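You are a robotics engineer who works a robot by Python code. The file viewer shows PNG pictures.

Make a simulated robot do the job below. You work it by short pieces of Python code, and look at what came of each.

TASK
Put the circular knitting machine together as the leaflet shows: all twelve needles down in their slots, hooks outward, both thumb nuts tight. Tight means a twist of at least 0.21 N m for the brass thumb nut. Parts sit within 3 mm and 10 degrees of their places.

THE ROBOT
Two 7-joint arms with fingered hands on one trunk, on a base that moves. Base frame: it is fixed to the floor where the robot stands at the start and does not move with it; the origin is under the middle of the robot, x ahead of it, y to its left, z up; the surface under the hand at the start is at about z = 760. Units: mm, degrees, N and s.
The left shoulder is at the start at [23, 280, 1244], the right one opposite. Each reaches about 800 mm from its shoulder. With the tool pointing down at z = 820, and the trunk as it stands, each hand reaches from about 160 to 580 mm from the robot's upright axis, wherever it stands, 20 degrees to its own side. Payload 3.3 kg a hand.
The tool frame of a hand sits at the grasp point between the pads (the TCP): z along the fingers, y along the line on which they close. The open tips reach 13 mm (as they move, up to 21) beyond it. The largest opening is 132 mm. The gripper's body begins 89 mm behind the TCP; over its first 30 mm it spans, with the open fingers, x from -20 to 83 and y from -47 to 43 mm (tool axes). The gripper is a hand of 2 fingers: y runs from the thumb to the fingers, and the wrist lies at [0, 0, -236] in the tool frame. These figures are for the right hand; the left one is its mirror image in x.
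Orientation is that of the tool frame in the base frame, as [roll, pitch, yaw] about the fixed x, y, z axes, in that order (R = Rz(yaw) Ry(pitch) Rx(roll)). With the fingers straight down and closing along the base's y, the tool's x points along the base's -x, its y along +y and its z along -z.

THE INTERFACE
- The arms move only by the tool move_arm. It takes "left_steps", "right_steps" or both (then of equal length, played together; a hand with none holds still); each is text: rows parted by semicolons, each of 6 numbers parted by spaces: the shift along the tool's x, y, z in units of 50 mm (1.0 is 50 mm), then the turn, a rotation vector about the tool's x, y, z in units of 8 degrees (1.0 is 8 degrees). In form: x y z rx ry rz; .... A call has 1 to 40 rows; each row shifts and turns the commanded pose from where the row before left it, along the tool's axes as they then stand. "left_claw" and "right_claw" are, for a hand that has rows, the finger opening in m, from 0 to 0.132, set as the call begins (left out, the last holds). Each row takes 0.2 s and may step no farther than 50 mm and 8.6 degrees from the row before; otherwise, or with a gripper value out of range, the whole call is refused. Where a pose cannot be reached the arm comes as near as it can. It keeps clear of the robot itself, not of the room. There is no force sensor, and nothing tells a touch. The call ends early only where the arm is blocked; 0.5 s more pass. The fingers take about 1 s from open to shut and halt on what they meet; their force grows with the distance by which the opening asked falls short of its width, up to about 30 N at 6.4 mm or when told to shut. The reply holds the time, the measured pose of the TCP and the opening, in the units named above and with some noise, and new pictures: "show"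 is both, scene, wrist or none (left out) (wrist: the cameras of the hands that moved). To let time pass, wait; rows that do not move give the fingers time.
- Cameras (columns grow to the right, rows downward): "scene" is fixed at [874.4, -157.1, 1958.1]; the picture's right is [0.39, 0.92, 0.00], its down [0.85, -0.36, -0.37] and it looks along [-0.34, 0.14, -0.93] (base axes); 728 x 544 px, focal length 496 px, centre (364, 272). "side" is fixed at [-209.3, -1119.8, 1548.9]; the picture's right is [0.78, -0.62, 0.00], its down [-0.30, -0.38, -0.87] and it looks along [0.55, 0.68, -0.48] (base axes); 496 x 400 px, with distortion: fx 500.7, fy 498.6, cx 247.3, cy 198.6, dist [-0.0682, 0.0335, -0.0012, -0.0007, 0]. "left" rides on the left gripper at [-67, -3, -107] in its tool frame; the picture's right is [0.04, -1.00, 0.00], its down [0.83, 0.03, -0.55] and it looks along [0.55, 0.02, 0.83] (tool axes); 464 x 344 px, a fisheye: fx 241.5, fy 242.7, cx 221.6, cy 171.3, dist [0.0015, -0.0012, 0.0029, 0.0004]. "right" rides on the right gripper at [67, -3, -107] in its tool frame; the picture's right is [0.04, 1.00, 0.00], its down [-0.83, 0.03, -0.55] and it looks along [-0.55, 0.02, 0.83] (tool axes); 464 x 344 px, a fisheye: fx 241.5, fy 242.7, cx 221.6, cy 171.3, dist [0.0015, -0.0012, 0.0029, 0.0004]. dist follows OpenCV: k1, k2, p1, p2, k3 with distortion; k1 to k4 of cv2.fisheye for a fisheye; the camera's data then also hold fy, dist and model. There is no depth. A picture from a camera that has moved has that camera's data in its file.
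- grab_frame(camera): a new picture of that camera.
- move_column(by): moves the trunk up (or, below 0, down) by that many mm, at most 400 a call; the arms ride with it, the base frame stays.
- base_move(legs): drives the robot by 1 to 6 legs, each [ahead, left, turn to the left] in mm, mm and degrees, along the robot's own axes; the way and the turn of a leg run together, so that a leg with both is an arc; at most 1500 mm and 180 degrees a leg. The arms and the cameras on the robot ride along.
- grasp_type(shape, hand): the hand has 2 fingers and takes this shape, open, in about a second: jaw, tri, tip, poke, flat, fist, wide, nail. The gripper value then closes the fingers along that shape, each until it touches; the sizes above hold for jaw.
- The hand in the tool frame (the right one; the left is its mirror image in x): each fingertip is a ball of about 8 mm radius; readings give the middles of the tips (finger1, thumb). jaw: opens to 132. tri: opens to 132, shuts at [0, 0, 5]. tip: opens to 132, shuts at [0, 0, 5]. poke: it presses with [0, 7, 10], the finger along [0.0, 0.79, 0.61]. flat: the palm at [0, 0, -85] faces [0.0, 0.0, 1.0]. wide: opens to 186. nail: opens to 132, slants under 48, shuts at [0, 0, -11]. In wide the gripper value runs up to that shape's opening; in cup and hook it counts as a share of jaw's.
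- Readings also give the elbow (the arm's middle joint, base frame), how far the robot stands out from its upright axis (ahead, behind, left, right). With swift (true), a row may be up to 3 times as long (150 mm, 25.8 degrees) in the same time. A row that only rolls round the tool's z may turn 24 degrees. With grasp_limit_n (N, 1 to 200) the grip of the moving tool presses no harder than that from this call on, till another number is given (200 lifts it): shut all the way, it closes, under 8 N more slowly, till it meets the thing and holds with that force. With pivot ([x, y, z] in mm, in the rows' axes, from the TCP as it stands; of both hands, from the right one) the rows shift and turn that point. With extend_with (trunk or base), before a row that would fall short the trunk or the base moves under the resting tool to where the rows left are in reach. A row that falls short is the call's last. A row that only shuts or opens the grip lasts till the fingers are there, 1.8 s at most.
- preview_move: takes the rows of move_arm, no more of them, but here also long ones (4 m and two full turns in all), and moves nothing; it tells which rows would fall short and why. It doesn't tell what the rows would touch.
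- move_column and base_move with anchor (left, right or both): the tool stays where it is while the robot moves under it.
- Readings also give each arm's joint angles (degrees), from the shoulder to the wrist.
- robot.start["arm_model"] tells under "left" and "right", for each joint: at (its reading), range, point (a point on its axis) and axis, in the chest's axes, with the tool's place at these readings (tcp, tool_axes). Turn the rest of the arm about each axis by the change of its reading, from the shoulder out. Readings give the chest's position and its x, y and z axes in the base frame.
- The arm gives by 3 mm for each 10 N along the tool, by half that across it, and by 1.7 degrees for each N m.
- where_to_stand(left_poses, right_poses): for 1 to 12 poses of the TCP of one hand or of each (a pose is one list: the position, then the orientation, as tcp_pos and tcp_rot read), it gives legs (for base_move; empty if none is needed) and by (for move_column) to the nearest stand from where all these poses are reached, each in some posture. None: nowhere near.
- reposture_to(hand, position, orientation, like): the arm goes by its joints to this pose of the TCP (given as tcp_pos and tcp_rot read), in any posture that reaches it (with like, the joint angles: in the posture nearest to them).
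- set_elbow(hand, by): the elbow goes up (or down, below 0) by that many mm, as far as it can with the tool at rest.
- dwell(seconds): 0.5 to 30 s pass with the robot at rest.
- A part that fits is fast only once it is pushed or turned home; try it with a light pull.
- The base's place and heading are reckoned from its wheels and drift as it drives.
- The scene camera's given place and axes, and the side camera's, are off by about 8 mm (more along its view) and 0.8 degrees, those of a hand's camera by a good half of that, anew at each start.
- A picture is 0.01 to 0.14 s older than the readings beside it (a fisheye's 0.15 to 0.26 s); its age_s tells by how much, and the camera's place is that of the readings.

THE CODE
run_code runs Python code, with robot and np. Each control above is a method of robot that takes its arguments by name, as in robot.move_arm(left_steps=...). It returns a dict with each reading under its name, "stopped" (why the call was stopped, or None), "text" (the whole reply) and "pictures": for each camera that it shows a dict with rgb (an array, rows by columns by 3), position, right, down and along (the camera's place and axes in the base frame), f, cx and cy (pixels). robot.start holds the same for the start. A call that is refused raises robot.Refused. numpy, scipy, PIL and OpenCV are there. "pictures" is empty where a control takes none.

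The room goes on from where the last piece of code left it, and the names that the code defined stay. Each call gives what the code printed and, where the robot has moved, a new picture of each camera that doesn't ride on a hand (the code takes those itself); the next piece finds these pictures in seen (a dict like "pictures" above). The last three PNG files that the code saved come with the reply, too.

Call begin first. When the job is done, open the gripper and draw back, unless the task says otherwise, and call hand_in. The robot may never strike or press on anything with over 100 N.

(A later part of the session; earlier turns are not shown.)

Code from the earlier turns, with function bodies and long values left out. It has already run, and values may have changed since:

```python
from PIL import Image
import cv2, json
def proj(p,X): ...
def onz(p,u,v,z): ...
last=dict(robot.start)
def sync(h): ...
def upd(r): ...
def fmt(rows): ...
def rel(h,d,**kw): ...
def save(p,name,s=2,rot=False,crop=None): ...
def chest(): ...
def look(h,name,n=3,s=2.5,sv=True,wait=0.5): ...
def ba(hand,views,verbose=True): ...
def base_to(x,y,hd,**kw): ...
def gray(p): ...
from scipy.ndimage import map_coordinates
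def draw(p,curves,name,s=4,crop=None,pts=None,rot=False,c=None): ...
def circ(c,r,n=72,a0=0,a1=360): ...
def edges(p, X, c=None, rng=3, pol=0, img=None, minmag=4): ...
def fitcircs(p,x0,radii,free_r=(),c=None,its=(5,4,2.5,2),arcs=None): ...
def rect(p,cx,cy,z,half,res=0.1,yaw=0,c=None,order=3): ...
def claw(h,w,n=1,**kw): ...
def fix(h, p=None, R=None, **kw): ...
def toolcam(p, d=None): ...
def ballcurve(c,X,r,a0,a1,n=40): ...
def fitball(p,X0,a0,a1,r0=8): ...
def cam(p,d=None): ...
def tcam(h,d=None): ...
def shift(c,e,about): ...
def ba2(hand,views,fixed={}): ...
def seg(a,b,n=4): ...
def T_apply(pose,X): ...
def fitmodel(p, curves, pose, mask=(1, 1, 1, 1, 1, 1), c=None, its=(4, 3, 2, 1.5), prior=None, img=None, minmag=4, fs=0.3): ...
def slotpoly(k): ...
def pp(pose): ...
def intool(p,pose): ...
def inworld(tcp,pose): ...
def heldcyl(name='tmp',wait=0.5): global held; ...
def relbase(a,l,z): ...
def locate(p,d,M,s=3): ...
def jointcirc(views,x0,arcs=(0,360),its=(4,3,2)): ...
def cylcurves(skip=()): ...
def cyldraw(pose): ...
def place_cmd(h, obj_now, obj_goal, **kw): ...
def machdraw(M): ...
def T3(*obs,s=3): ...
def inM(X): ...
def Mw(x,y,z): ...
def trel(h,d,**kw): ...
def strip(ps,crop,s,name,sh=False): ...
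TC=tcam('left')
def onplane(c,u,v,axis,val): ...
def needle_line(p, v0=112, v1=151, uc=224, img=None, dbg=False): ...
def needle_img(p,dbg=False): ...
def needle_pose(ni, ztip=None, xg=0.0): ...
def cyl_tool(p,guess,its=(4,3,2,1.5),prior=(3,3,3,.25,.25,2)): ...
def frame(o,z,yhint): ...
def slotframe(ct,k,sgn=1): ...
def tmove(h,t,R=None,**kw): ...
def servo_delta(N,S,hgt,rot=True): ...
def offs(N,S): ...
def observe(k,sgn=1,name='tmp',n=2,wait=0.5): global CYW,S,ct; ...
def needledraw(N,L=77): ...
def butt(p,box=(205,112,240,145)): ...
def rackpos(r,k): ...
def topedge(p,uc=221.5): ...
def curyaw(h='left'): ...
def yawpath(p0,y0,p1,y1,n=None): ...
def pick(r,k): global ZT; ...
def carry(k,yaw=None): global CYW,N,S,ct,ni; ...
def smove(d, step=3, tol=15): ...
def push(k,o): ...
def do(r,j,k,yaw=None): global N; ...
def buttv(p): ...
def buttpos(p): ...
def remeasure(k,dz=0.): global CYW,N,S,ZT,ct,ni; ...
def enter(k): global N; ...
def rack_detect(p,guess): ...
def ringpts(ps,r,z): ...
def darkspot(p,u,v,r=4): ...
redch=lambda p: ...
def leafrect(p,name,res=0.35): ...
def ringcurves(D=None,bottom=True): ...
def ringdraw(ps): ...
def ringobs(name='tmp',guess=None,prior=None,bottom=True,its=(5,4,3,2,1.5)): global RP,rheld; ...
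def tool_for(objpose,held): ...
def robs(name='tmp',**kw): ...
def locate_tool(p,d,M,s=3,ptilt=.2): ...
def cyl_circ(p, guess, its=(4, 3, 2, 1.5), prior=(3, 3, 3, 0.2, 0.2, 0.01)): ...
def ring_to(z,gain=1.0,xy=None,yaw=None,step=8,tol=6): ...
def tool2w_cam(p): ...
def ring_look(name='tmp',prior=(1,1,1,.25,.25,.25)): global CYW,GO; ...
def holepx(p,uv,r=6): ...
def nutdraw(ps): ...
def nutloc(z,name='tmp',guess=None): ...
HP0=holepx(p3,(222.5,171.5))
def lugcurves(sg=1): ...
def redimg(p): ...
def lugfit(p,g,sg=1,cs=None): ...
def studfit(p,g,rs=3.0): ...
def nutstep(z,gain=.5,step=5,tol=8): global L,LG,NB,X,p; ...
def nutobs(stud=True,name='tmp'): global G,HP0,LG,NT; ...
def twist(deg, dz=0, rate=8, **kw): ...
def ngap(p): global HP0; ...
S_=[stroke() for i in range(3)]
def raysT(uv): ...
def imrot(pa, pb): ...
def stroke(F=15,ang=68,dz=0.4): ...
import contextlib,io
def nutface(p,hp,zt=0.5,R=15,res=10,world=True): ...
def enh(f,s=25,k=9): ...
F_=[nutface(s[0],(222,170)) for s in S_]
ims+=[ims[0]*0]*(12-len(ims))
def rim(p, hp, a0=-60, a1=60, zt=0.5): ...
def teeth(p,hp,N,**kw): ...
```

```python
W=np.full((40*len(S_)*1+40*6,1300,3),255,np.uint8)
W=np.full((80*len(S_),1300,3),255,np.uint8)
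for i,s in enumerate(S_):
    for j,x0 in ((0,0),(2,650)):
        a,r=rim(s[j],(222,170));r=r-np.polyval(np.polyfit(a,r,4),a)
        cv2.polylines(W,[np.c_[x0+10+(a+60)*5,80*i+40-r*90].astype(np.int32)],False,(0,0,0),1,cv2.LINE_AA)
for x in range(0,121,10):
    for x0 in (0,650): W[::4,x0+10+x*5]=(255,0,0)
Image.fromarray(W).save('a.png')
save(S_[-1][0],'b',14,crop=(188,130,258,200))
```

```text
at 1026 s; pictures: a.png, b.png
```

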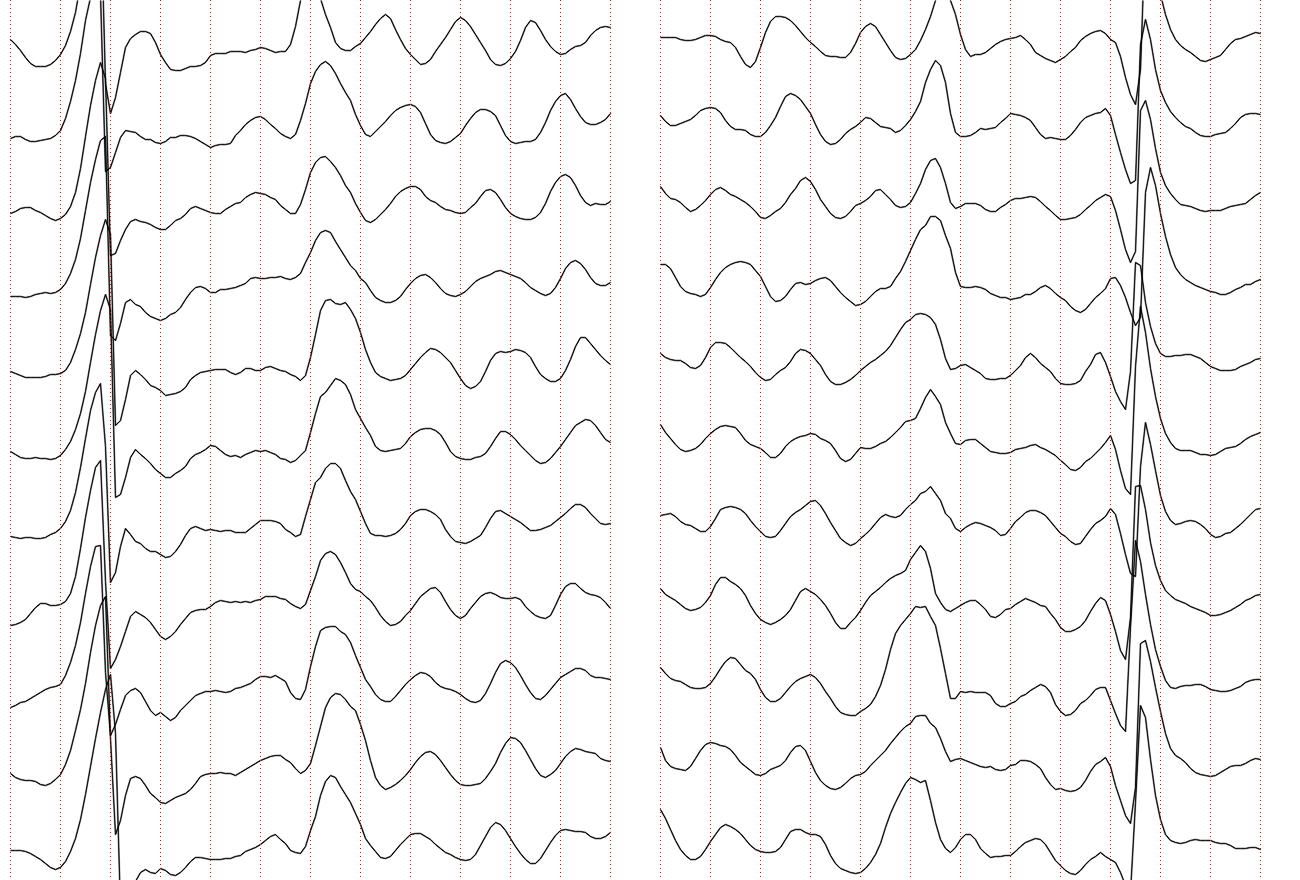

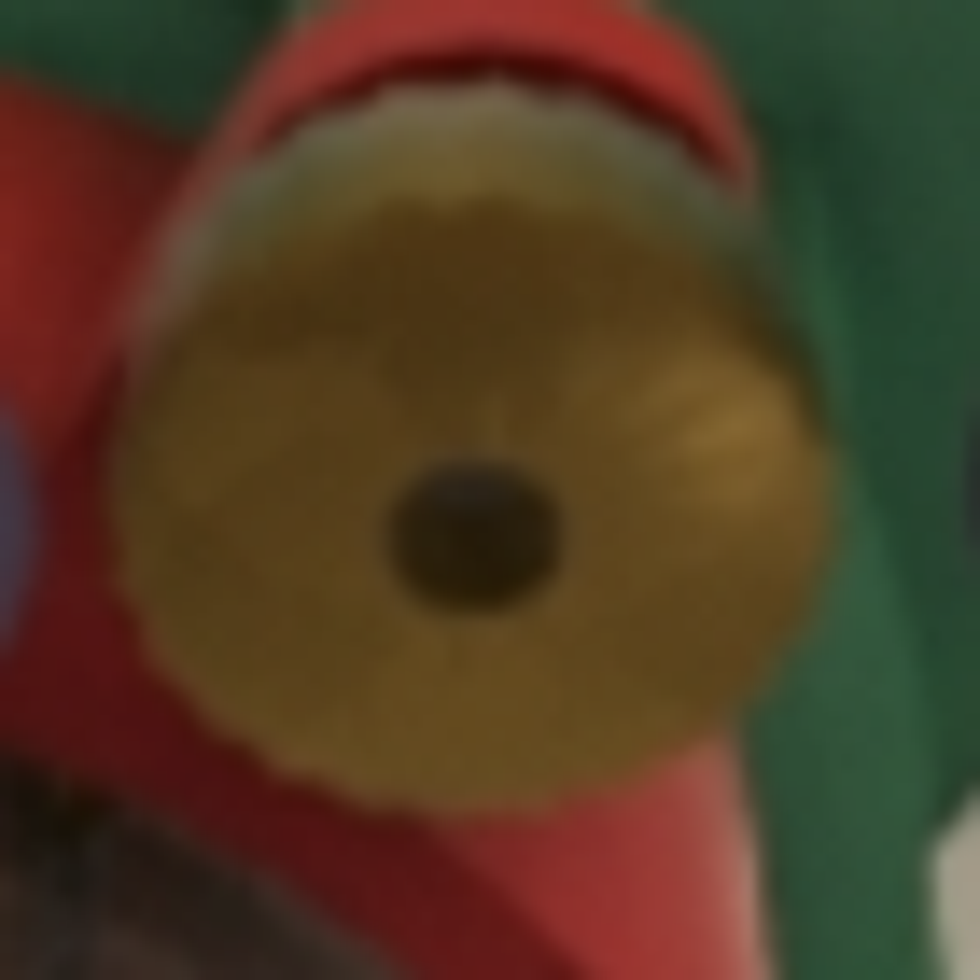

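```python
def phase(p,N=24,rng=(12,58)):
    a,r=rim(p,(222,170),a0=rng[0],a1=rng[1]);r=r-np.polyval(np.polyfit(a,r,2),a)
    z=(r*np.hanning(len(a))*np.exp(1j*N*np.radians(a))).mean()*4;return round(abs(z),2),round(np.degrees(np.angle(z))/N%15,1)
sync('left');rel('left',[0,0,-2.8],quiet=True)
pa=look('left','tmp',sv=False,n=2);print(ngap(pa),phase(pa))
claw('left',0,1,grasp_limit_n=15)
q0=look('left','tmp',sv=False,n=2);print(phase(q0))
T_=[q0]
for i in range(5):
    twist(3,0)
    q=look('left','tmp',sv=False,n=1,wait=0);q2=look('left','tmp',sv=False,n=2,wait=1)
    print(phase(q),phase(q2),imrot(T_[-1],q)[0].round(2),imrot(q,q2)[0].round(2));T_.append(q2)
strip(T_,(188,130,258,200),3.3,'a')
```

```text
(np.float64(920.3664354252206), array([-1.11,  0.35,  0.53]), array([420.07,   3.12, 896.8 ]), np.float64(0.7074602323989719)) (np.float64(0.18), np.float64(8.9))
open 24.7 [[-0.3, 19.7, 4.9], [-0.2, -19.5, 4.5]]  
(np.float64(0.15), np.float64(9.4))
twist 3 yaw -65.3 err(tool) [-0.21 -0.09  0.2 ] lag [-1.1 -0.2  0.9] open 24.5 [[-0.3, 19.7, 4.9], [-0.2, -19.5, 4.5]] 
(np.float64(0.11), np.float64(9.3)) (np.float64(0.15), np.float64(5.9)) [ 0.02  0.05 -0.   -0.02 -0.04  0.6 ] [ 0.47  0.3  -0.13  0.08 -0.03  2.21]
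twist 3 yaw -68.3 err(tool) [-0.32  0.02  0.2 ] lag [-1.2  0.2  1. ] open 24.4 [[-0.3, 19.7, 4.9], [-0.3, -18.6, 4.4]] 
(np.float64(0.1), np.float64(5.4)) (np.float64(0.13), np.float64(3.9)) [-0.11  0.01 -0.09 -0.02 -0.02  0.49] [-0.52 -0.2  -0.62  0.01 -0.11  2.34]
twist 3 yaw -71.4 err(tool) [-0.03  0.23  0.3 ] lag [-1.  0.  1.] open 24.1 [[-0.3, 19.7, 4.9], [-0.3, -18.6, 4.4]] 
(np.float64(0.17), np.float64(2.7)) (np.float64(0.2), np.float64(1.8)) [ 0.39  0.1  -0.46  0.33  0.19  2.67] [ 0.14 -0.01 -0.03 -0.01  0.01  0.18]
twist 3 yaw -74.6 err(tool) [-0.04  0.05  0.5 ] lag [-1.2  0.   0.7] open 24.1 [[-0.3, 19.7, 4.9], [-0.3, -18.6, 4.4]] 
(np.float64(0.15), np.float64(2.2)) (np.float64(0.18), np.float64(1.7)) [-0.28  0.05 -0.05  0.23 -0.25  1.26] [ 0.18  0.03 -0.32 -0.16 -0.    1.84]
twist 3 yaw -77.6 err(tool) [-0.05  0.16  0.5 ] lag [-1.3  0.   1. ] open 24.0 [[-0.3, 19.7, 4.9], [-0.3, -18.6, 4.4]] 
(np.float64(0.14), np.float64(1.4)) (np.float64(0.18), np.float64(1.8)) [ 0.14  0.22 -0.75  0.04 -0.08  2.64] [ 0.02  0.16 -0.03 -0.03  0.    0.13]
at 1037 s; pictures: scene, side, a.png
```

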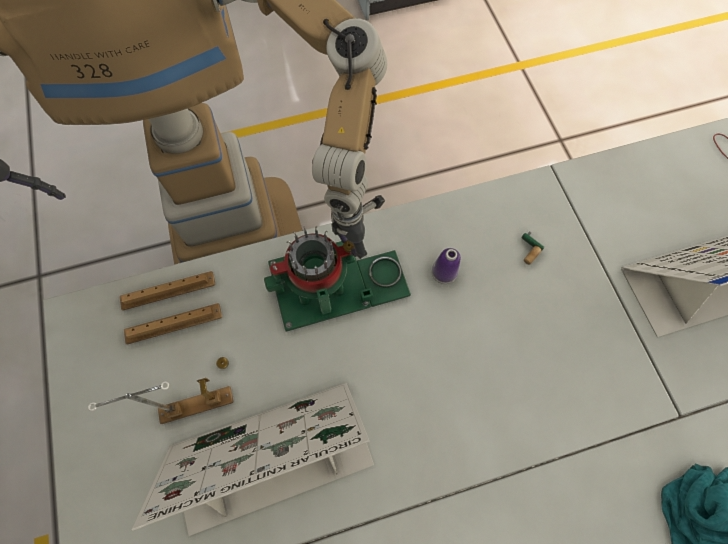

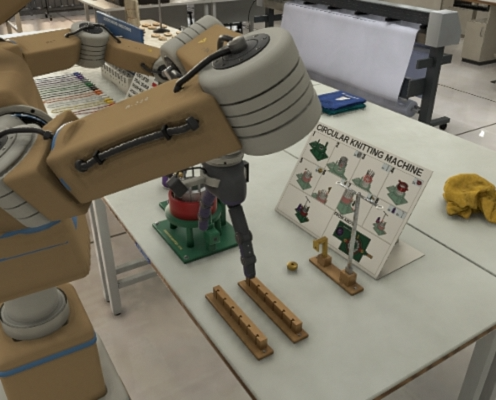

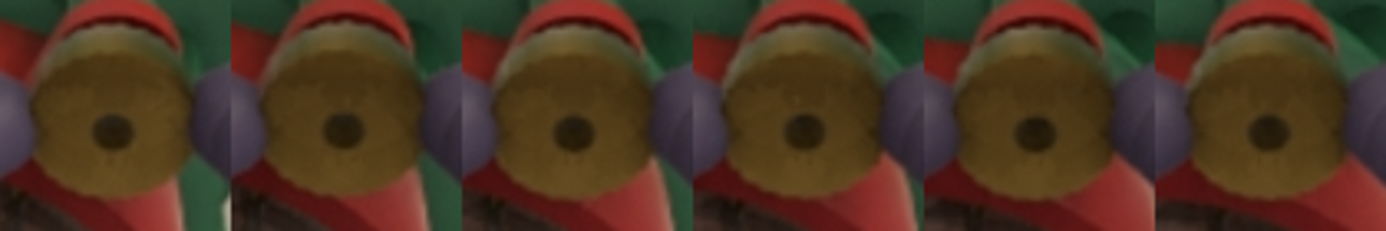

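```python
for i in range(7):
    twist(3,0)
    q2=look('left','tmp',sv=False,n=3,wait=1)
    print(phase(q2),imrot(T_[-1],q2)[0].round(2));T_.append(q2)
def polar(p,a0=-180,a1=180,zt=1.0):
    h=holepx(p,(222,170));h=holepx(p,h);C=onz(TC,*h,0.5)
    a=np.arange(a0,a1,1/3.6);rr=np.arange(11.5,16,.06)
    X=C+np.stack([np.cos(np.radians(a))[None]*rr[:,None],np.sin(np.radians(a))[None]*rr[:,None],0*a[None]*rr[:,None]+0.5],-1)
    uv=proj(TC,X.reshape(-1,3)).astype(np.float32).reshape(len(rr),len(a),2)
    return cv2.remap(p['rgb'],uv[...,0],uv[...,1],cv2.INTER_CUBIC)
W=np.vstack([polar(q,-90,270) for q in T_]);W=np.clip(W.astype(float)*1.7,0,255).astype(np.uint8)
W[::6,::54]=255
Image.fromarray(W).save('a.png')
```

```text
twist 3 yaw -80.3 err(tool) [-0.15  0.07  0.2 ] lag [-1.4 -0.1  0.8] open 23.9 [[-0.4, 20.1, 4.9], [0.1, -19.3, 3.4]] 
(np.float64(0.15), np.float64(0.8)) [ 0.03 -0.38 -0.73 -0.16 -0.04  2.66]
twist 3 yaw -83.5 err(tool) [-0.16 -0.21  0.4 ] lag [-1.2  0.   0.7] open 23.8 [[0.4, 20.4, 4.2], [-0.3, -17.7, 3.5]] 
(np.float64(0.23), np.float64(13.7)) [-0.05 -0.11 -0.58  0.14 -0.29  3.12]
twist 3 yaw -86.4 err(tool) [-0.26 -0.1   0.3 ] lag [-1.2 -0.1  1. ] open 23.8 [[0.4, 20.4, 4.2], [-0.3, -17.7, 3.5]] 
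(np.float64(0.18), np.float64(14.4)) [ 0.03 -0.12 -1.18  0.01 -0.1   2.69]
twist 3 yaw -89.2 err(tool) [0.13 0.21 0.1 ] lag [-1.3  0.   0.7] open 23.7 [[0.4, 20.4, 4.2], [-0.3, -17.7, 3.5]] 
(np.float64(0.24), np.float64(14.5)) [ 0.16  0.18 -0.14  0.43  0.09  2.85]
twist 3 yaw -92.6 err(tool) [-0.07  0.13  0.5 ] lag [-1.4 -0.1  1. ] open 23.7 [[-0.5, 19.0, 5.3], [-0.4, -18.9, 4.1]] 
(np.float64(0.15), np.float64(14.5)) [ 0.14  0.1  -1.1  -0.11 -0.08  3.09]
twist 3 yaw -95.0 err(tool) [-0.18  0.14 -0.1 ] lag [-1.4 -0.1  1. ] open 23.7 [[-0.5, 19.0, 5.3], [-0.4, -18.9, 4.1]] 
(np.float64(0.15), np.float64(14.4)) [ 0.02 -0.06 -0.72 -0.08 -0.06  2.56]
twist 3 yaw -98.0 err(tool) [-0.18  0.16 -0.1 ] lag [-1.4  0.1  1. ] open 23.7 [[-0.5, 19.0, 5.3], [-0.4, -18.9, 4.1]] 
(np.float64(0.17), np.float64(14.4)) [ 0.13  0.03 -0.62 -0.03 -0.03  2.87]
at 1048 s; pictures: scene, side, a.png
```

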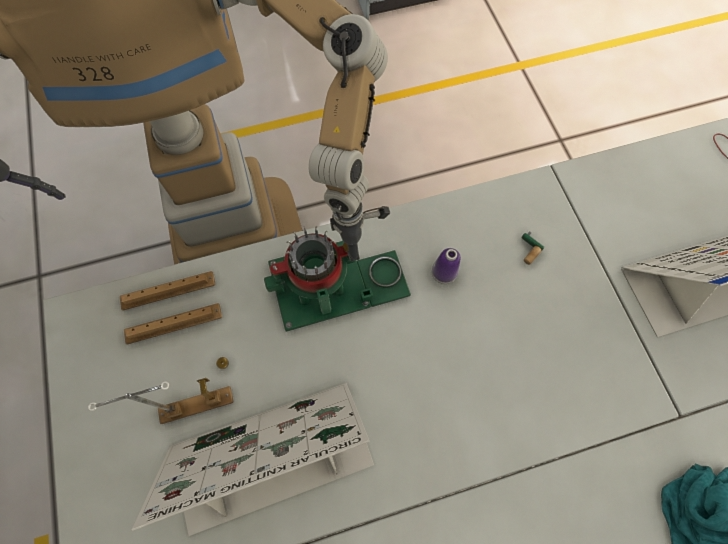

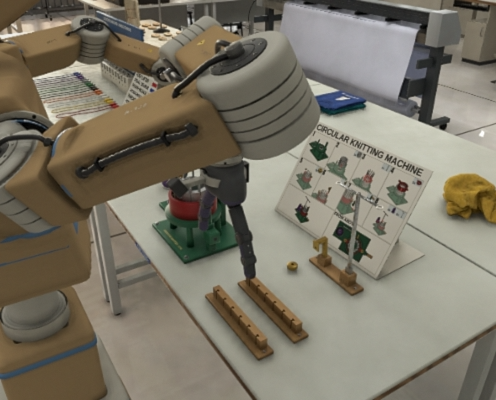

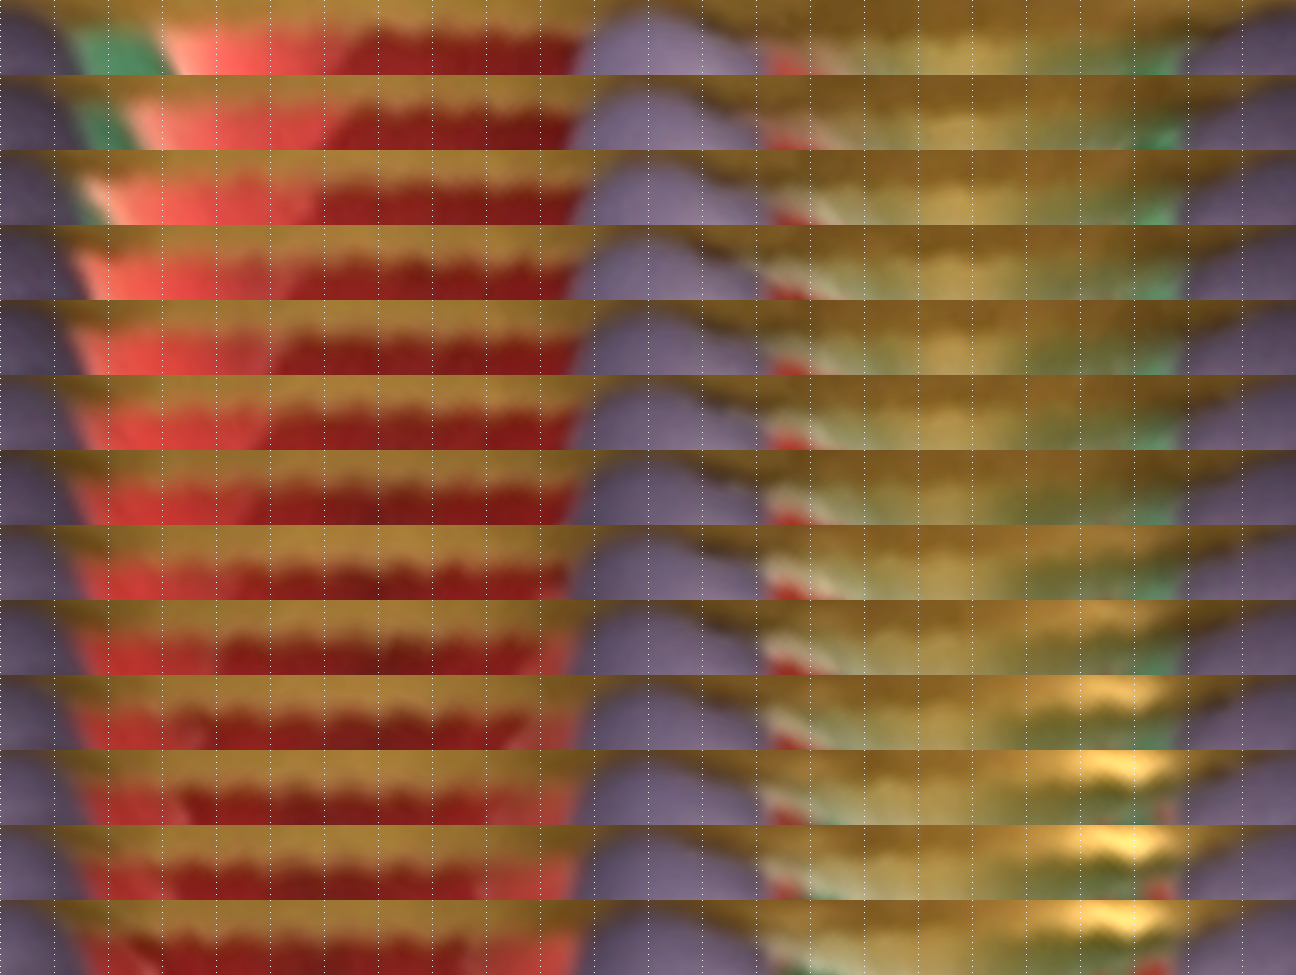

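```python
twist(32,0.1);q=look('left','tmp',sv=False,n=2);print(phase(q),phase(q,rng=(-55,-10)))
claw('left',36,2);twist(-68,0,rate=17)
def recentre(ztop,n=1,g=.6):
    global HP0
    for i in range(n):
        p=look('left','tmp',sv=False,n=2);HP0=holepx(p,(222,171));HP0=holepx(p,HP0)
        z,Xt,L,mis=ngap(p)
        zt=0.5*Xt[2]+0.5*(p['tcp'][0][2]-ztop)
        t=onz(TC,*HP0,zt);d=t-[0,0,-0.6]
        if np.abs(d).max()<0.7: break
        trel('left',d*g,quiet=True,tol=10)
    return z,t
def stroke(F=15,ang=68,dz=0.2):
    global ZTOP
    z,t=recentre(ZTOP)
    pa=look('left','tmp',sv=False,n=2,wait=0.5);z2,Xt,L,mis=ngap(pa);ZTOP=.5*ZTOP+.25*(z+z2)
    print('START top %.2f %.2f tool %s'%(z,z2,Xt.round(2)),'phase',phase(pa))
    upd(robot.move_arm(left_steps=fmt([np.zeros(6)]),left_claw=0,grasp_limit_n=F));o0=last['left_opening']
    with contextlib.redirect_stdout(io.StringIO()): e=twist(ang,dz)
    ya=last['left_tcp_rot'][2];o1=last['left_opening']
    pb=look('left','tmp',sv=False,n=2);yb=last['left_tcp_rot'][2]
    upd(robot.move_arm(left_steps=fmt([np.zeros(6)]*2),left_claw=0.036))
    pc=look('left','tmp',sv=False,n=2);yc=last['left_tcp_rot'][2]
    x,e2,n=imrot(pb,pc)
    print('   open',o0,o1,'yaw end/loaded/free',ya,yb,yc,'spring-back',x.round(2),'phase',phase(pb,rng=(-55,-10)),phase(pc,rng=(-55,-10)))
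    with contextlib.redirect_stdout(io.StringIO()): twist(-ang,-dz,rate=17)
    S_.append((pa,pb,pc));return x[5],yb-yc
ZTOP=920.6
for i in range(5): stroke(20)
```

```text
twist 32 yaw -130.3 err(tool) [-0.26  0.11  0.2 ] lag [-1.5 -0.3  1.2] open 23.6 [[-0.5, 19.0, 5.3], [-0.4, -18.9, 4.1]] 
(np.float64(0.3), np.float64(7.5)) (np.float64(0.13), np.float64(13.6))
open 36.4 [[-0.4, 25.8, 5.2], [-0.2, -27.0, 4.4]]  
twist -68 yaw -62.2 err(tool) [-0.2  0.   0.1] lag [-1.3  0.   1.4] open 36.4 [[-0.4, 25.8, 5.2], [0.1, -25.7, 4.7]] 
START top 920.85 920.26 tool [-0.71  0.3  -1.06] phase (np.float64(0.16), np.float64(7.6))
   open 23.1 22.7 yaw end/loaded/free -130.7 -130.6 -130.6 spring-back [-0.11  0.65 -0.67 -0.04 -0.01 -0.06] phase (np.float64(0.2), np.float64(14.4)) (np.float64(0.15), np.float64(0.0))
START top 920.24 920.49 tool [-0.45  0.32 -0.89] phase (np.float64(0.18), np.float64(10.3))
   open 23.9 22.9 yaw end/loaded/free -130.7 -130.7 -130.5 spring-back [ 1.03  0.6  -0.76 -0.09  0.01 -0.22] phase (np.float64(0.18), np.float64(4.6)) (np.float64(0.18), np.float64(4.1))
START top 920.27 920.38 tool [-0.54  0.27  0.02] phase (np.float64(0.23), np.float64(0.2))
   open 23.6 23.7 yaw end/loaded/free -130.5 -130.4 -130.4 spring-back [-0.53  0.93 -0.05 -0.04  0.01 -0.11] phase (np.float64(0.14), np.float64(0.4)) (np.float64(0.19), np.float64(0.6))
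START top 920.27 920.46 tool [-0.13 -0.13  0.64] phase (np.float64(0.12), np.float64(10.5))
   open 24.2 24.0 yaw end/loaded/free -130.7 -130.6 -130.6 spring-back [-0.24  0.73 -0.5  -0.07 -0.03 -0.08] phase (np.float64(0.17), np.float64(5.7)) (np.float64(0.19), np.float64(5.6))
START top 920.24 920.30 tool [ 0.3  -0.31  0.2 ] phase (np.float64(0.18), np.float64(3.1))
   open 23.0 23.8 yaw end/loaded/free -130.9 -130.9 -130.7 spring-back [ 0.4   0.36 -1.07 -0.04  0.01 -0.22] phase (np.float64(0.11), np.float64(12.0)) (np.float64(0.15), np.float64(11.8))
at 1094 s; pictures: scene, side
```

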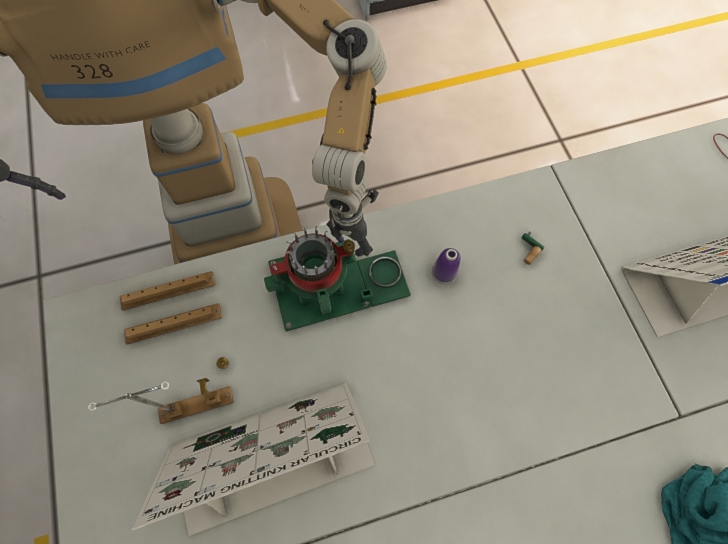

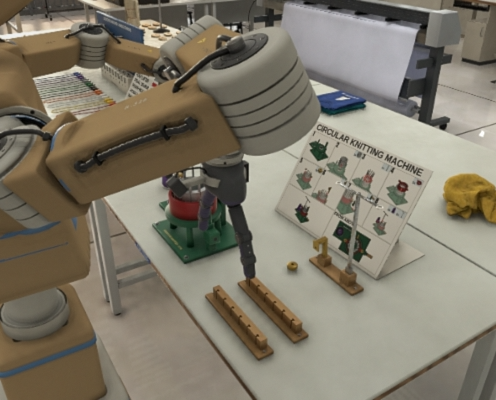

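```python
def vprof(p):
    h=holepx(p,(222,170));h=holepx(p,h);u=h[0]
    vs=np.arange(h[1]-55,h[1]+30,.1)
    P=np.mean([np.stack([map_coordinates(p['rgb'][...,k].astype(float),[vs,vs*0+u+du],order=1) for k in range(3)],1) for du in np.arange(-5,5.1,1)],0)
    return vs-h[1],P,h
def cross(v,y,lo,hi,sg):
    m=(v>lo)&(v<hi);d=np.gradient(cv2.GaussianBlur(y[:,None],(0,0),6).ravel())*sg;d=d*m;j=np.argmax(d);w=np.clip(d-.6*d[j],0,None)*(np.abs(v-v[j])<2);return (w*v).sum()/w.sum()
for i,s in enumerate(S_):
    o=[]
    for j in (0,2):
        v,P,h=vprof(s[j]);lum=P.mean(1);rg=P[:,0]-P[:,1]
        e1=cross(v,rg,-52,-38,1);e2=cross(v,P[:,0],-42,-33,-1);e3=cross(v,P[:,1],-37,-28,1)
        o+=[h[1],e1,e2,e3,e3-e1]
    print(i+1,np.round(o,2))
```

```text
1 [171.66 -43.71 -37.51 -33.38  10.34 173.62 -44.36 -38.08 -33.05  11.3 ]
2 [171.71 -43.28 -37.06 -33.05  10.24 171.58 -43.91 -37.9  -33.17  10.75]
3 [170.37 -42.87 -36.85 -32.87  10.   171.45 -43.52 -37.47 -32.96  10.56]
4 [169.8  -42.4  -36.39 -32.73   9.67 169.53 -42.63 -36.57 -32.34  10.3 ]
5 [169.03 -42.12 -36.04 -32.56   9.56 170.46 -42.87 -36.94 -32.44  10.43]
6 [168.11 -41.84 -35.92 -32.58   9.25 169.84 -42.51 -36.5  -32.25  10.25]
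7 [169.07 -41.84 -35.74 -32.4    9.44 169.63 -42.25 -36.21 -31.98  10.27]
8 [170.16 -41.86 -35.63 -32.45   9.41 169.13 -42.15 -36.03 -32.27   9.88]
9 [168.18 -41.3  -35.38 -32.48   8.82 168.93 -42.   -35.97 -32.28   9.72]
10 [168.66 -41.41 -35.43 -32.63   8.77 169.25 -41.66 -35.81 -32.22   9.44]
11 [168.2  -41.22 -35.22 -32.51   8.71 167.33 -41.38 -35.43 -32.22   9.17]
12 [171.48 -41.93 -35.69 -33.03   8.9  172.47 -42.84 -36.52 -33.05   9.79]
13 [171.71 -42.02 -35.86 -33.21   8.82 170.94 -42.42 -36.24 -32.99   9.43]
14 [170.57 -41.4  -35.41 -32.71   8.7  171.39 -42.02 -35.68 -32.72   9.3 ]
15 [170.54 -41.32 -35.31 -32.75   8.57 170.99 -41.97 -35.91 -32.89   9.07]
16 [171.69 -41.26 -35.41 -32.86   8.4  170.3  -41.96 -35.73 -33.01   8.96]
at 1094 s; pictures: none, as the robot has not moved
```

```python
def gap(p):
    v,P,h=vprof(p);rg=P[:,0]-P[:,1]
    return round(cross(v,P[:,1],-37,-28,1)-cross(v,rg,-52,-37,1),2)
def strokes(n,F=20,**kw):
    for i in range(n):
        a,b=stroke(F,**kw);print('   gap',gap(S_[-1][0]),gap(S_[-1][2]))
        if a>0.25: break
strokes(6)
```

```text
START top 920.14 919.89 tool [-0.09 -0.34 -0.19] phase (np.float64(0.14), np.float64(6.9))
   open 24.2 24.0 yaw end/loaded/free -130.8 -130.7 -130.6 spring-back [-0.02  0.42 -0.06 -0.04  0.02 -0.05] phase (np.float64(0.14), np.float64(13.8)) (np.float64(0.18), np.float64(13.3))
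   gap 8.27 8.97
START top 919.82 920.06 tool [0.67 0.46 0.34] phase (np.float64(0.11), np.float64(9.3))
   open 24.4 24.4 yaw end/loaded/free -130.9 -130.8 -130.6 spring-back [ 1.35  0.91 -0.82 -0.18  0.09 -0.2 ] phase (np.float64(0.14), np.float64(5.8)) (np.float64(0.13), np.float64(4.7))
   gap 8.44 8.73
START top 920.35 920.19 tool [ 0.12 -0.28 -1.19] phase (np.float64(0.16), np.float64(2.1))
   open 23.1 23.1 yaw end/loaded/free -131.0 -131.0 -130.6 spring-back [ 0.64  0.64 -0.8  -0.04  0.02 -0.26] phase (np.float64(0.2), np.float64(0.8)) (np.float64(0.17), np.float64(0.2))
   gap 8.33 8.82
START top 919.18 919.62 tool [ 0.02  0.34 -0.62] phase (np.float64(0.18), np.float64(12.5))
   open 23.2 21.7 yaw end/loaded/free -131.0 -130.7 -130.7 spring-back [ 0.6   1.42  0.06 -0.09 -0.02 -0.18] phase (np.float64(0.11), np.float64(5.4)) (np.float64(0.12), np.float64(5.5))
   gap 8.08 8.64
START top 919.80 919.62 tool [ 0.46  0.06 -0.12] phase (np.float64(0.17), np.float64(4.5))
   open 23.3 23.3 yaw end/loaded/free -131.0 -131.1 -130.7 spring-back [-0.24  1.37 -0.67 -0.13  0.01 -0.25] phase (np.float64(0.09), np.float64(10.9)) (np.float64(0.14), np.float64(11.5))
   gap 8.15 8.4
START top 919.37 919.34 tool [ 0.14  0.51 -0.54] phase (np.float64(0.13), np.float64(8.1))
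   open 23.7 23.2 yaw end/loaded/free -130.8 -131.1 -130.9 spring-back [ 1.41  1.36 -1.3  -0.18  0.02 -0.14] phase (np.float64(0.17), np.float64(2.8)) (np.float64(0.17), np.float64(3.3))
   gap 7.93 8.38
at 1143 s; pictures: scene, side
```

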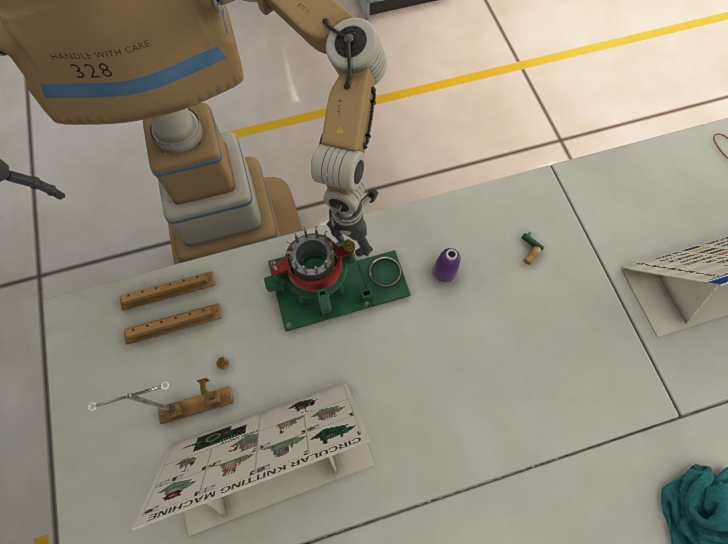

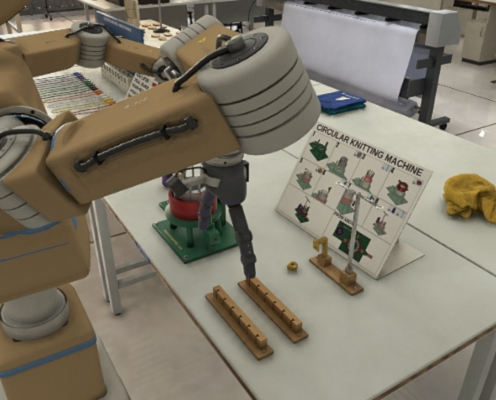

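```python
TG=np.array([-0.9,0.2,-0.3])
def recentre(ztop,n=1,g=.7):
    global HP0
    for i in range(n):
        p=look('left','tmp',sv=False,n=2);HP0=holepx(p,(222,171));HP0=holepx(p,HP0)
        z,Xt,L,mis=ngap(p)
        zt=0.5*Xt[2]+0.5*(p['tcp'][0][2]-ztop)
        t=onz(TC,*HP0,zt);d=t-TG
        if np.abs(d).max()<0.6: break
        trel('left',d*g,quiet=True,tol=10)
    return z,t
strokes(6)
save(np.vstack([np.hstack([q['rgb'][120:205,158:288] for q in s]) for s in S_[-2:]]),'a',3.5)
```

```text
START top 920.05 919.36 tool [-1.25  0.34 -0.96] phase (np.float64(0.12), np.float64(14.6))
   open 23.6 22.6 yaw end/loaded/free -130.7 -130.6 -131.0 spring-back [ 0.31  0.22 -0.4  -0.03  0.    0.3 ] phase (np.float64(0.17), np.float64(0.7)) (np.float64(0.14), np.float64(14.4))
   gap 7.82 8.62
at 1152 s; pictures: scene, side, a.png
```

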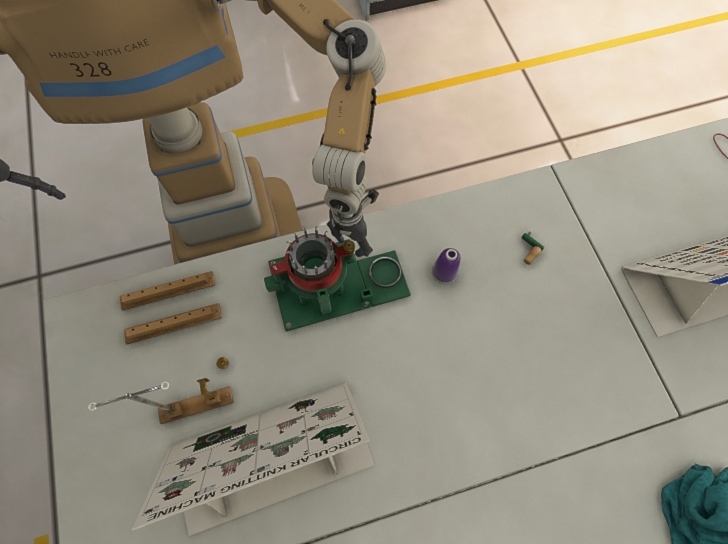

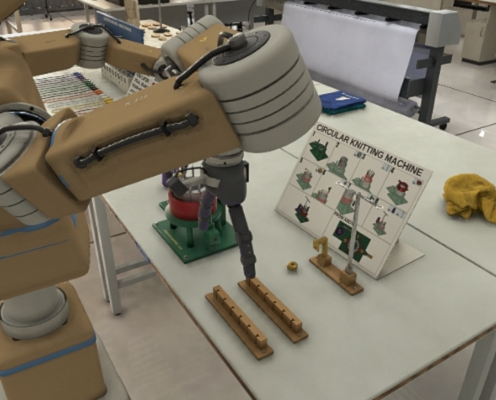

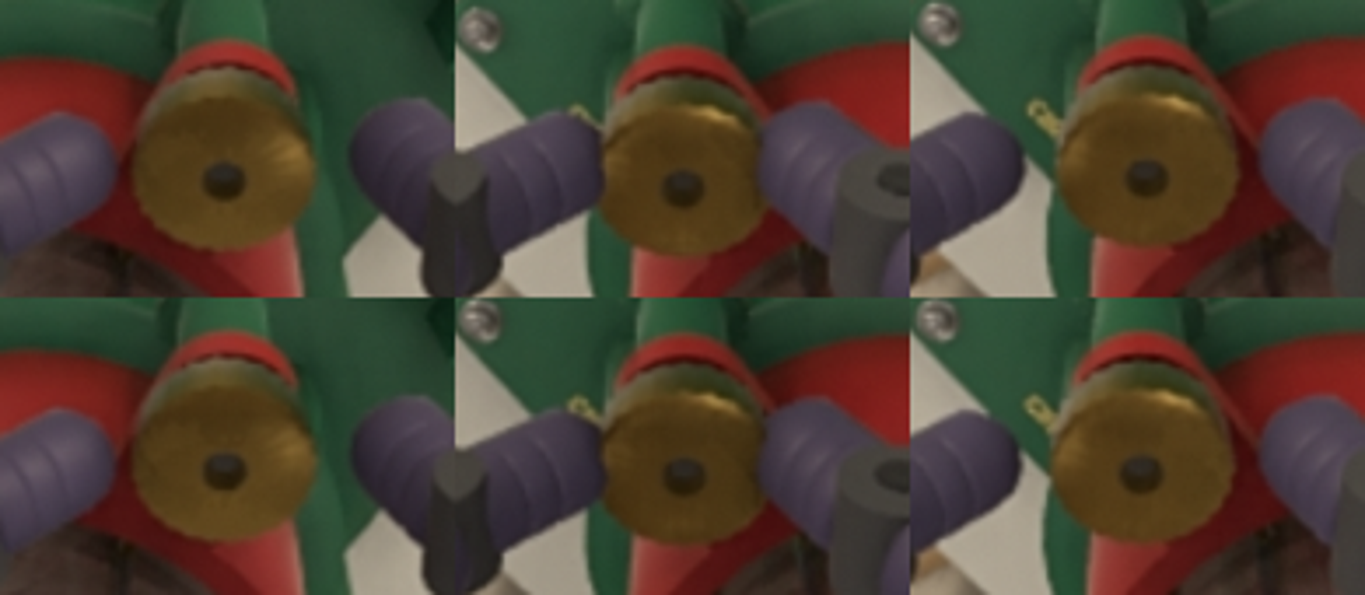

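```python
for i in range(2):
    stroke(20);print('   gap',gap(S_[-1][0]),gap(S_[-1][2]))
```

```text
START top 919.75 919.71 tool [-1.04  0.87 -0.12] phase (np.float64(0.08), np.float64(11.9))
   open 22.5 21.3 yaw end/loaded/free -130.8 -130.8 -131.0 spring-back [ 7.04 -0.92 -0.42 -0.11  0.42  0.17] phase (np.float64(0.02), np.float64(1.4)) (np.float64(0.13), np.float64(14.0))
   gap 7.81 8.5
START top 919.47 919.77 tool [-0.9   0.34 -0.57] phase (np.float64(0.13), np.float64(10.9))
   open 21.7 20.1 yaw end/loaded/free -130.4 -130.4 -130.8 spring-back [ 9.57 -0.78 -1.87 -0.12  0.53  0.33] phase (np.float64(0.52), np.float64(10.6)) (np.float64(0.19), np.float64(1.3))
   gap 7.94 8.22
at 1168 s; pictures: scene, side
```

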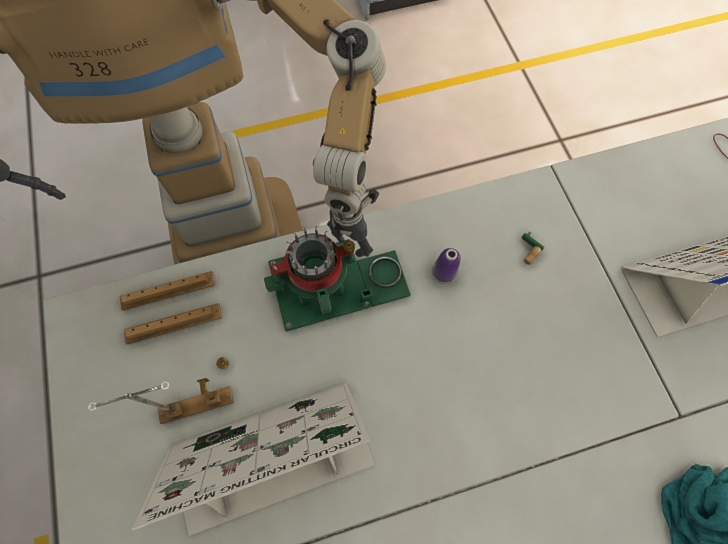

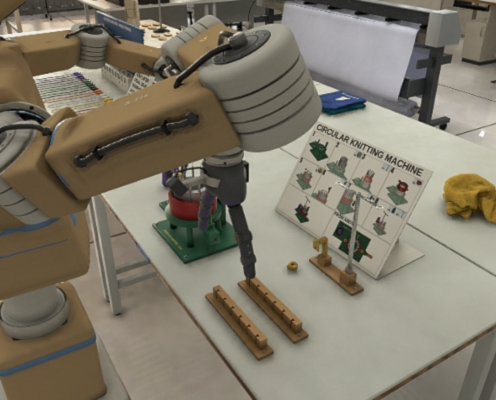

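```python
save(np.vstack([np.hstack([q['rgb'][110:215,148:298] for q in s]) for s in S_[-3:]]),'a',3)
for s in S_[-3:]: print([q['tcp'][0] for q in s])
save(S_[-1][1],'b',2.5)
```

```text
[array([420.5,   3. , 918.4]), array([421.2,   3.3, 918.5]), array([420.,   3., 921.])]
[array([421.7,   1.9, 919.6]), array([424.6,   6.5, 919.3]), array([421. ,   1.5, 919.3])]
[array([420.7,   1.5, 919.2]), array([425.8,   8.8, 918.1]), array([421. ,   2. , 919.9])]
at 1168 s; pictures: a.png, b.png
```

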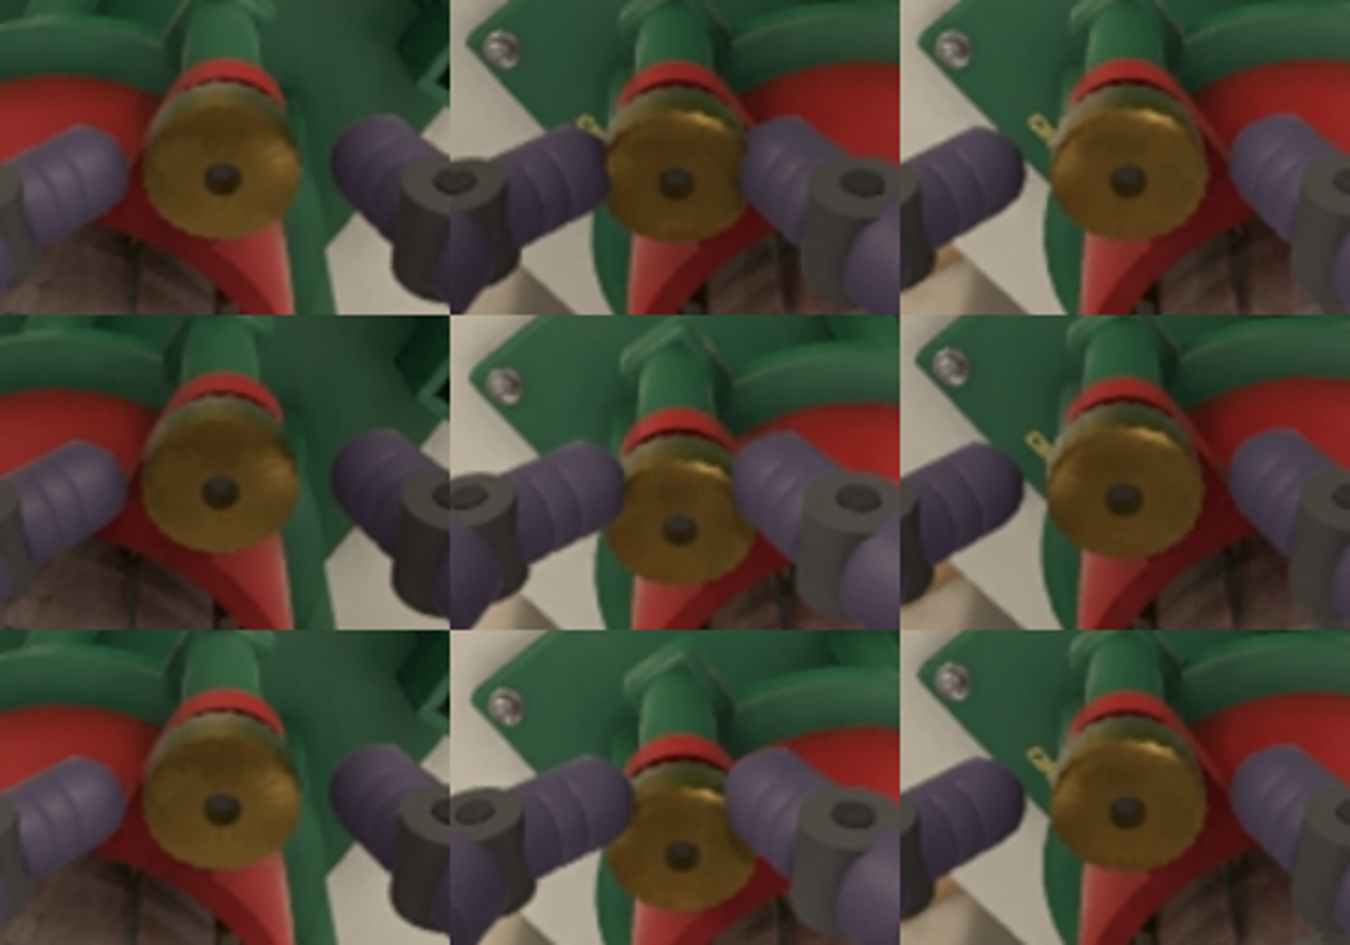

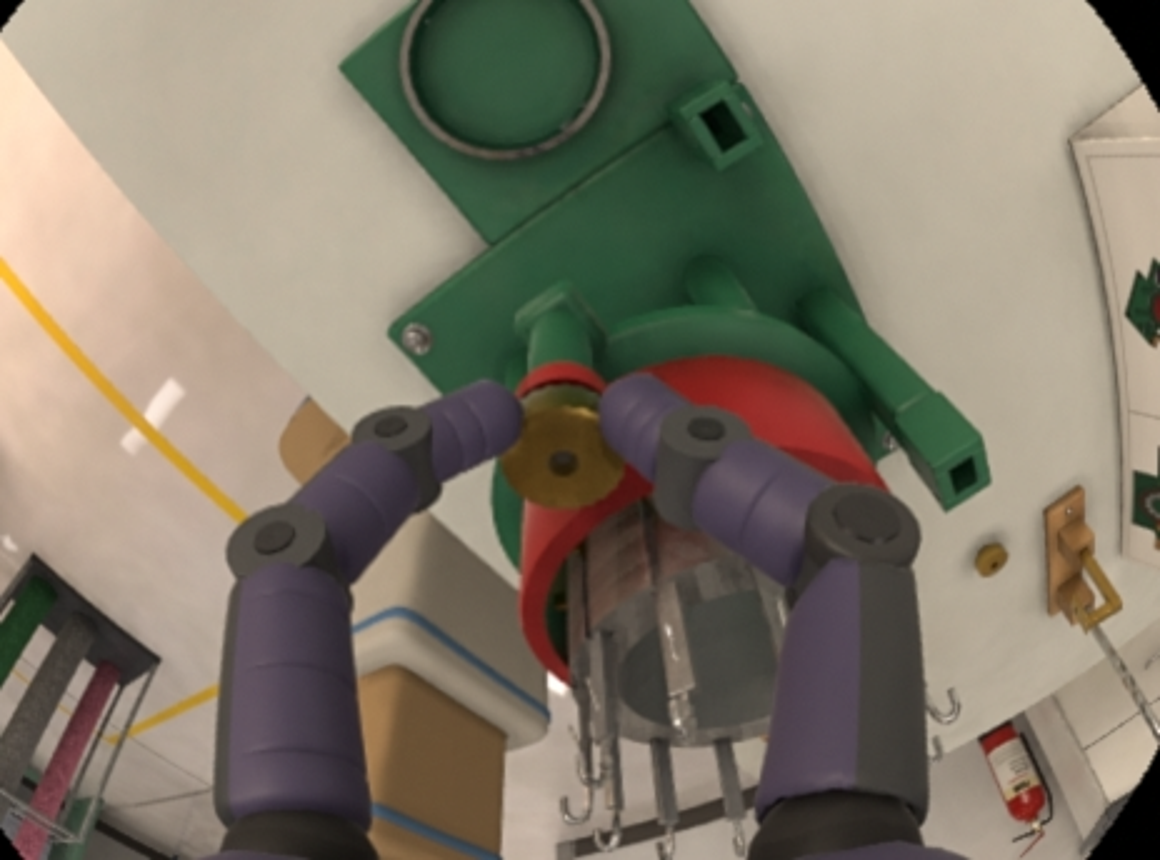

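```python
def torque_test(F,n=6,d=0.7):
    z,t=recentre(ZTOP)
    pa=look('left','tmp',sv=False,n=3);print('phase before',phase(pa),gap(pa))
    upd(robot.move_arm(left_steps=fmt([np.zeros(6)]*2),left_claw=0,grasp_limit_n=F))
    q0=look('left','tmp',sv=False,n=2);y0=last['left_tcp_rot'][2];qp=q0;acc=0
    print('open',last['left_opening'])
    for i in range(n):
        with contextlib.redirect_stdout(io.StringIO()): twist(d,0,rate=d/2)
        ya=last['left_tcp_rot'][2]
        q=look('left','tmp',sv=False,n=2);x=imrot(qp,q)[0];acc+=x[5];qp=q
        print('cmd %.1f  read %.1f %.1f  img %.2f  shift %s phase %s open %s'%(d*(i+1),y0-ya,y0-last['left_tcp_rot'][2],acc,x[:3].round(2),phase(q),last['left_opening']))
    yb=last['left_tcp_rot'][2]
    upd(robot.move_arm(left_steps=fmt([np.zeros(6)]*2),left_claw=0.036))
    pc=look('left','tmp',sv=False,n=2);x=imrot(qp,pc)[0];print('spring-back',x.round(2),'read',round(yb-last['left_tcp_rot'][2],2),'=> N m',round(x[5]/1.7,2))
    with contextlib.redirect_stdout(io.StringIO()): twist(-d*n,0)
    pd=look('left','tmp',sv=False,n=3);print('phase after',phase(pd),gap(pd))
twist(8,0)
torque_test(20)
```

```text
twist 8 yaw -71.1 err(tool) [ 0.07 -0.27  1.  ] lag [-0.7 -0.3  6.4] open 37.9 [[0.8, 25.9, 5.3], [-0.2, -26.4, 4.2]] 
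phase before (np.float64(0.16), np.float64(5.3)) 7.97
open 23.6
cmd 0.7  read 0.5 0.5  img 0.56  shift [ 0.3  -0.03  0.03] phase (np.float64(0.16), np.float64(4.4)) open 23.7
cmd 1.4  read 1.3 1.3  img 1.13  shift [-0.19  0.23 -0.27] phase (np.float64(0.12), np.float64(2.4)) open 23.7
cmd 2.1  read 1.8 1.8  img 1.72  shift [-0.04  0.15 -0.01] phase (np.float64(0.16), np.float64(2.5)) open 23.6
cmd 2.8  read 2.5 2.5  img 2.39  shift [ 0.08  0.01 -0.12] phase (np.float64(0.18), np.float64(2.0)) open 23.6
cmd 3.5  read 3.0 3.0  img 2.96  shift [ 0.12  0.04 -0.23] phase (np.float64(0.21), np.float64(1.5)) open 23.7
cmd 4.2  read 3.9 3.9  img 3.71  shift [ 0.16 -0.12 -0.04] phase (np.float64(0.17), np.float64(0.4)) open 23.7
spring-back [-0.19  0.16 -0.09  0.03 -0.01  0.28] read 0.3 => N m 0.16
phase after (np.float64(0.15), np.float64(5.1)) 8.02
at 1183 s; pictures: scene, side
```

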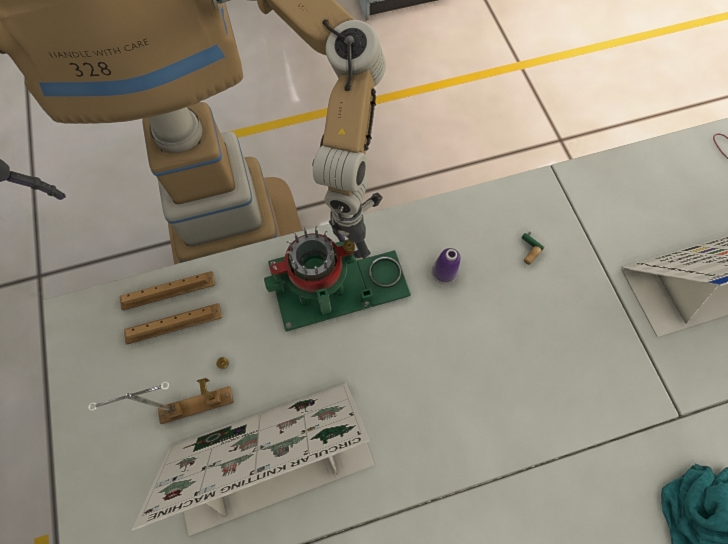

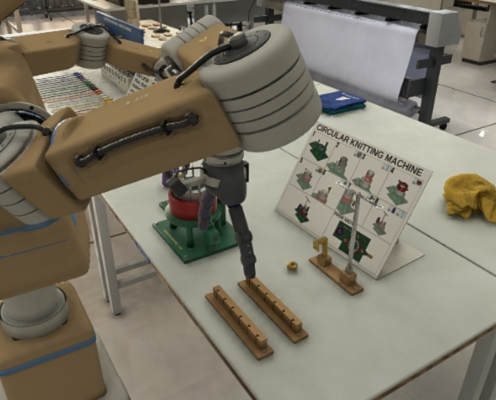

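```python
sync('left')
torque_test(200,n=7,d=2.0)
```

```text
phase before (np.float64(0.16), np.float64(5.1)) 8.12
open 23.6
cmd 2.0  read 1.7 1.9  img 1.68  shift [-0.04  0.01 -0.4 ] phase (np.float64(0.18), np.float64(3.7)) open 23.7
cmd 4.0  read 3.6 3.8  img 3.45  shift [ 0.12 -0.02 -0.29] phase (np.float64(0.17), np.float64(2.1)) open 23.5
cmd 6.0  read 5.6 5.6  img 5.24  shift [-0.08  0.21 -0.63] phase (np.float64(0.14), np.float64(13.4)) open 23.5
cmd 8.0  read 7.1 7.3  img 6.81  shift [ 0.04  0.09 -0.42] phase (np.float64(0.23), np.float64(13.3)) open 23.5
cmd 10.0  read 9.1 9.7  img 9.08  shift [-0.05  0.04 -0.42] phase (np.float64(0.15), np.float64(13.4)) open 23.5
cmd 12.0  read 11.5 11.5  img 10.77  shift [ 0.2   0.01 -0.46] phase (np.float64(0.19), np.float64(13.3)) open 23.5
cmd 14.0  read 13.5 13.5  img 12.72  shift [ 0.15  0.09 -0.39] phase (np.float64(0.19), np.float64(13.3)) open 23.5
spring-back [-0.07  0.65 -0.6   0.01  0.03  0.6 ] read 0.6 => N m 0.35
phase after (np.float64(0.15), np.float64(11.6)) 8.06
at 1197 s; pictures: scene, side
```

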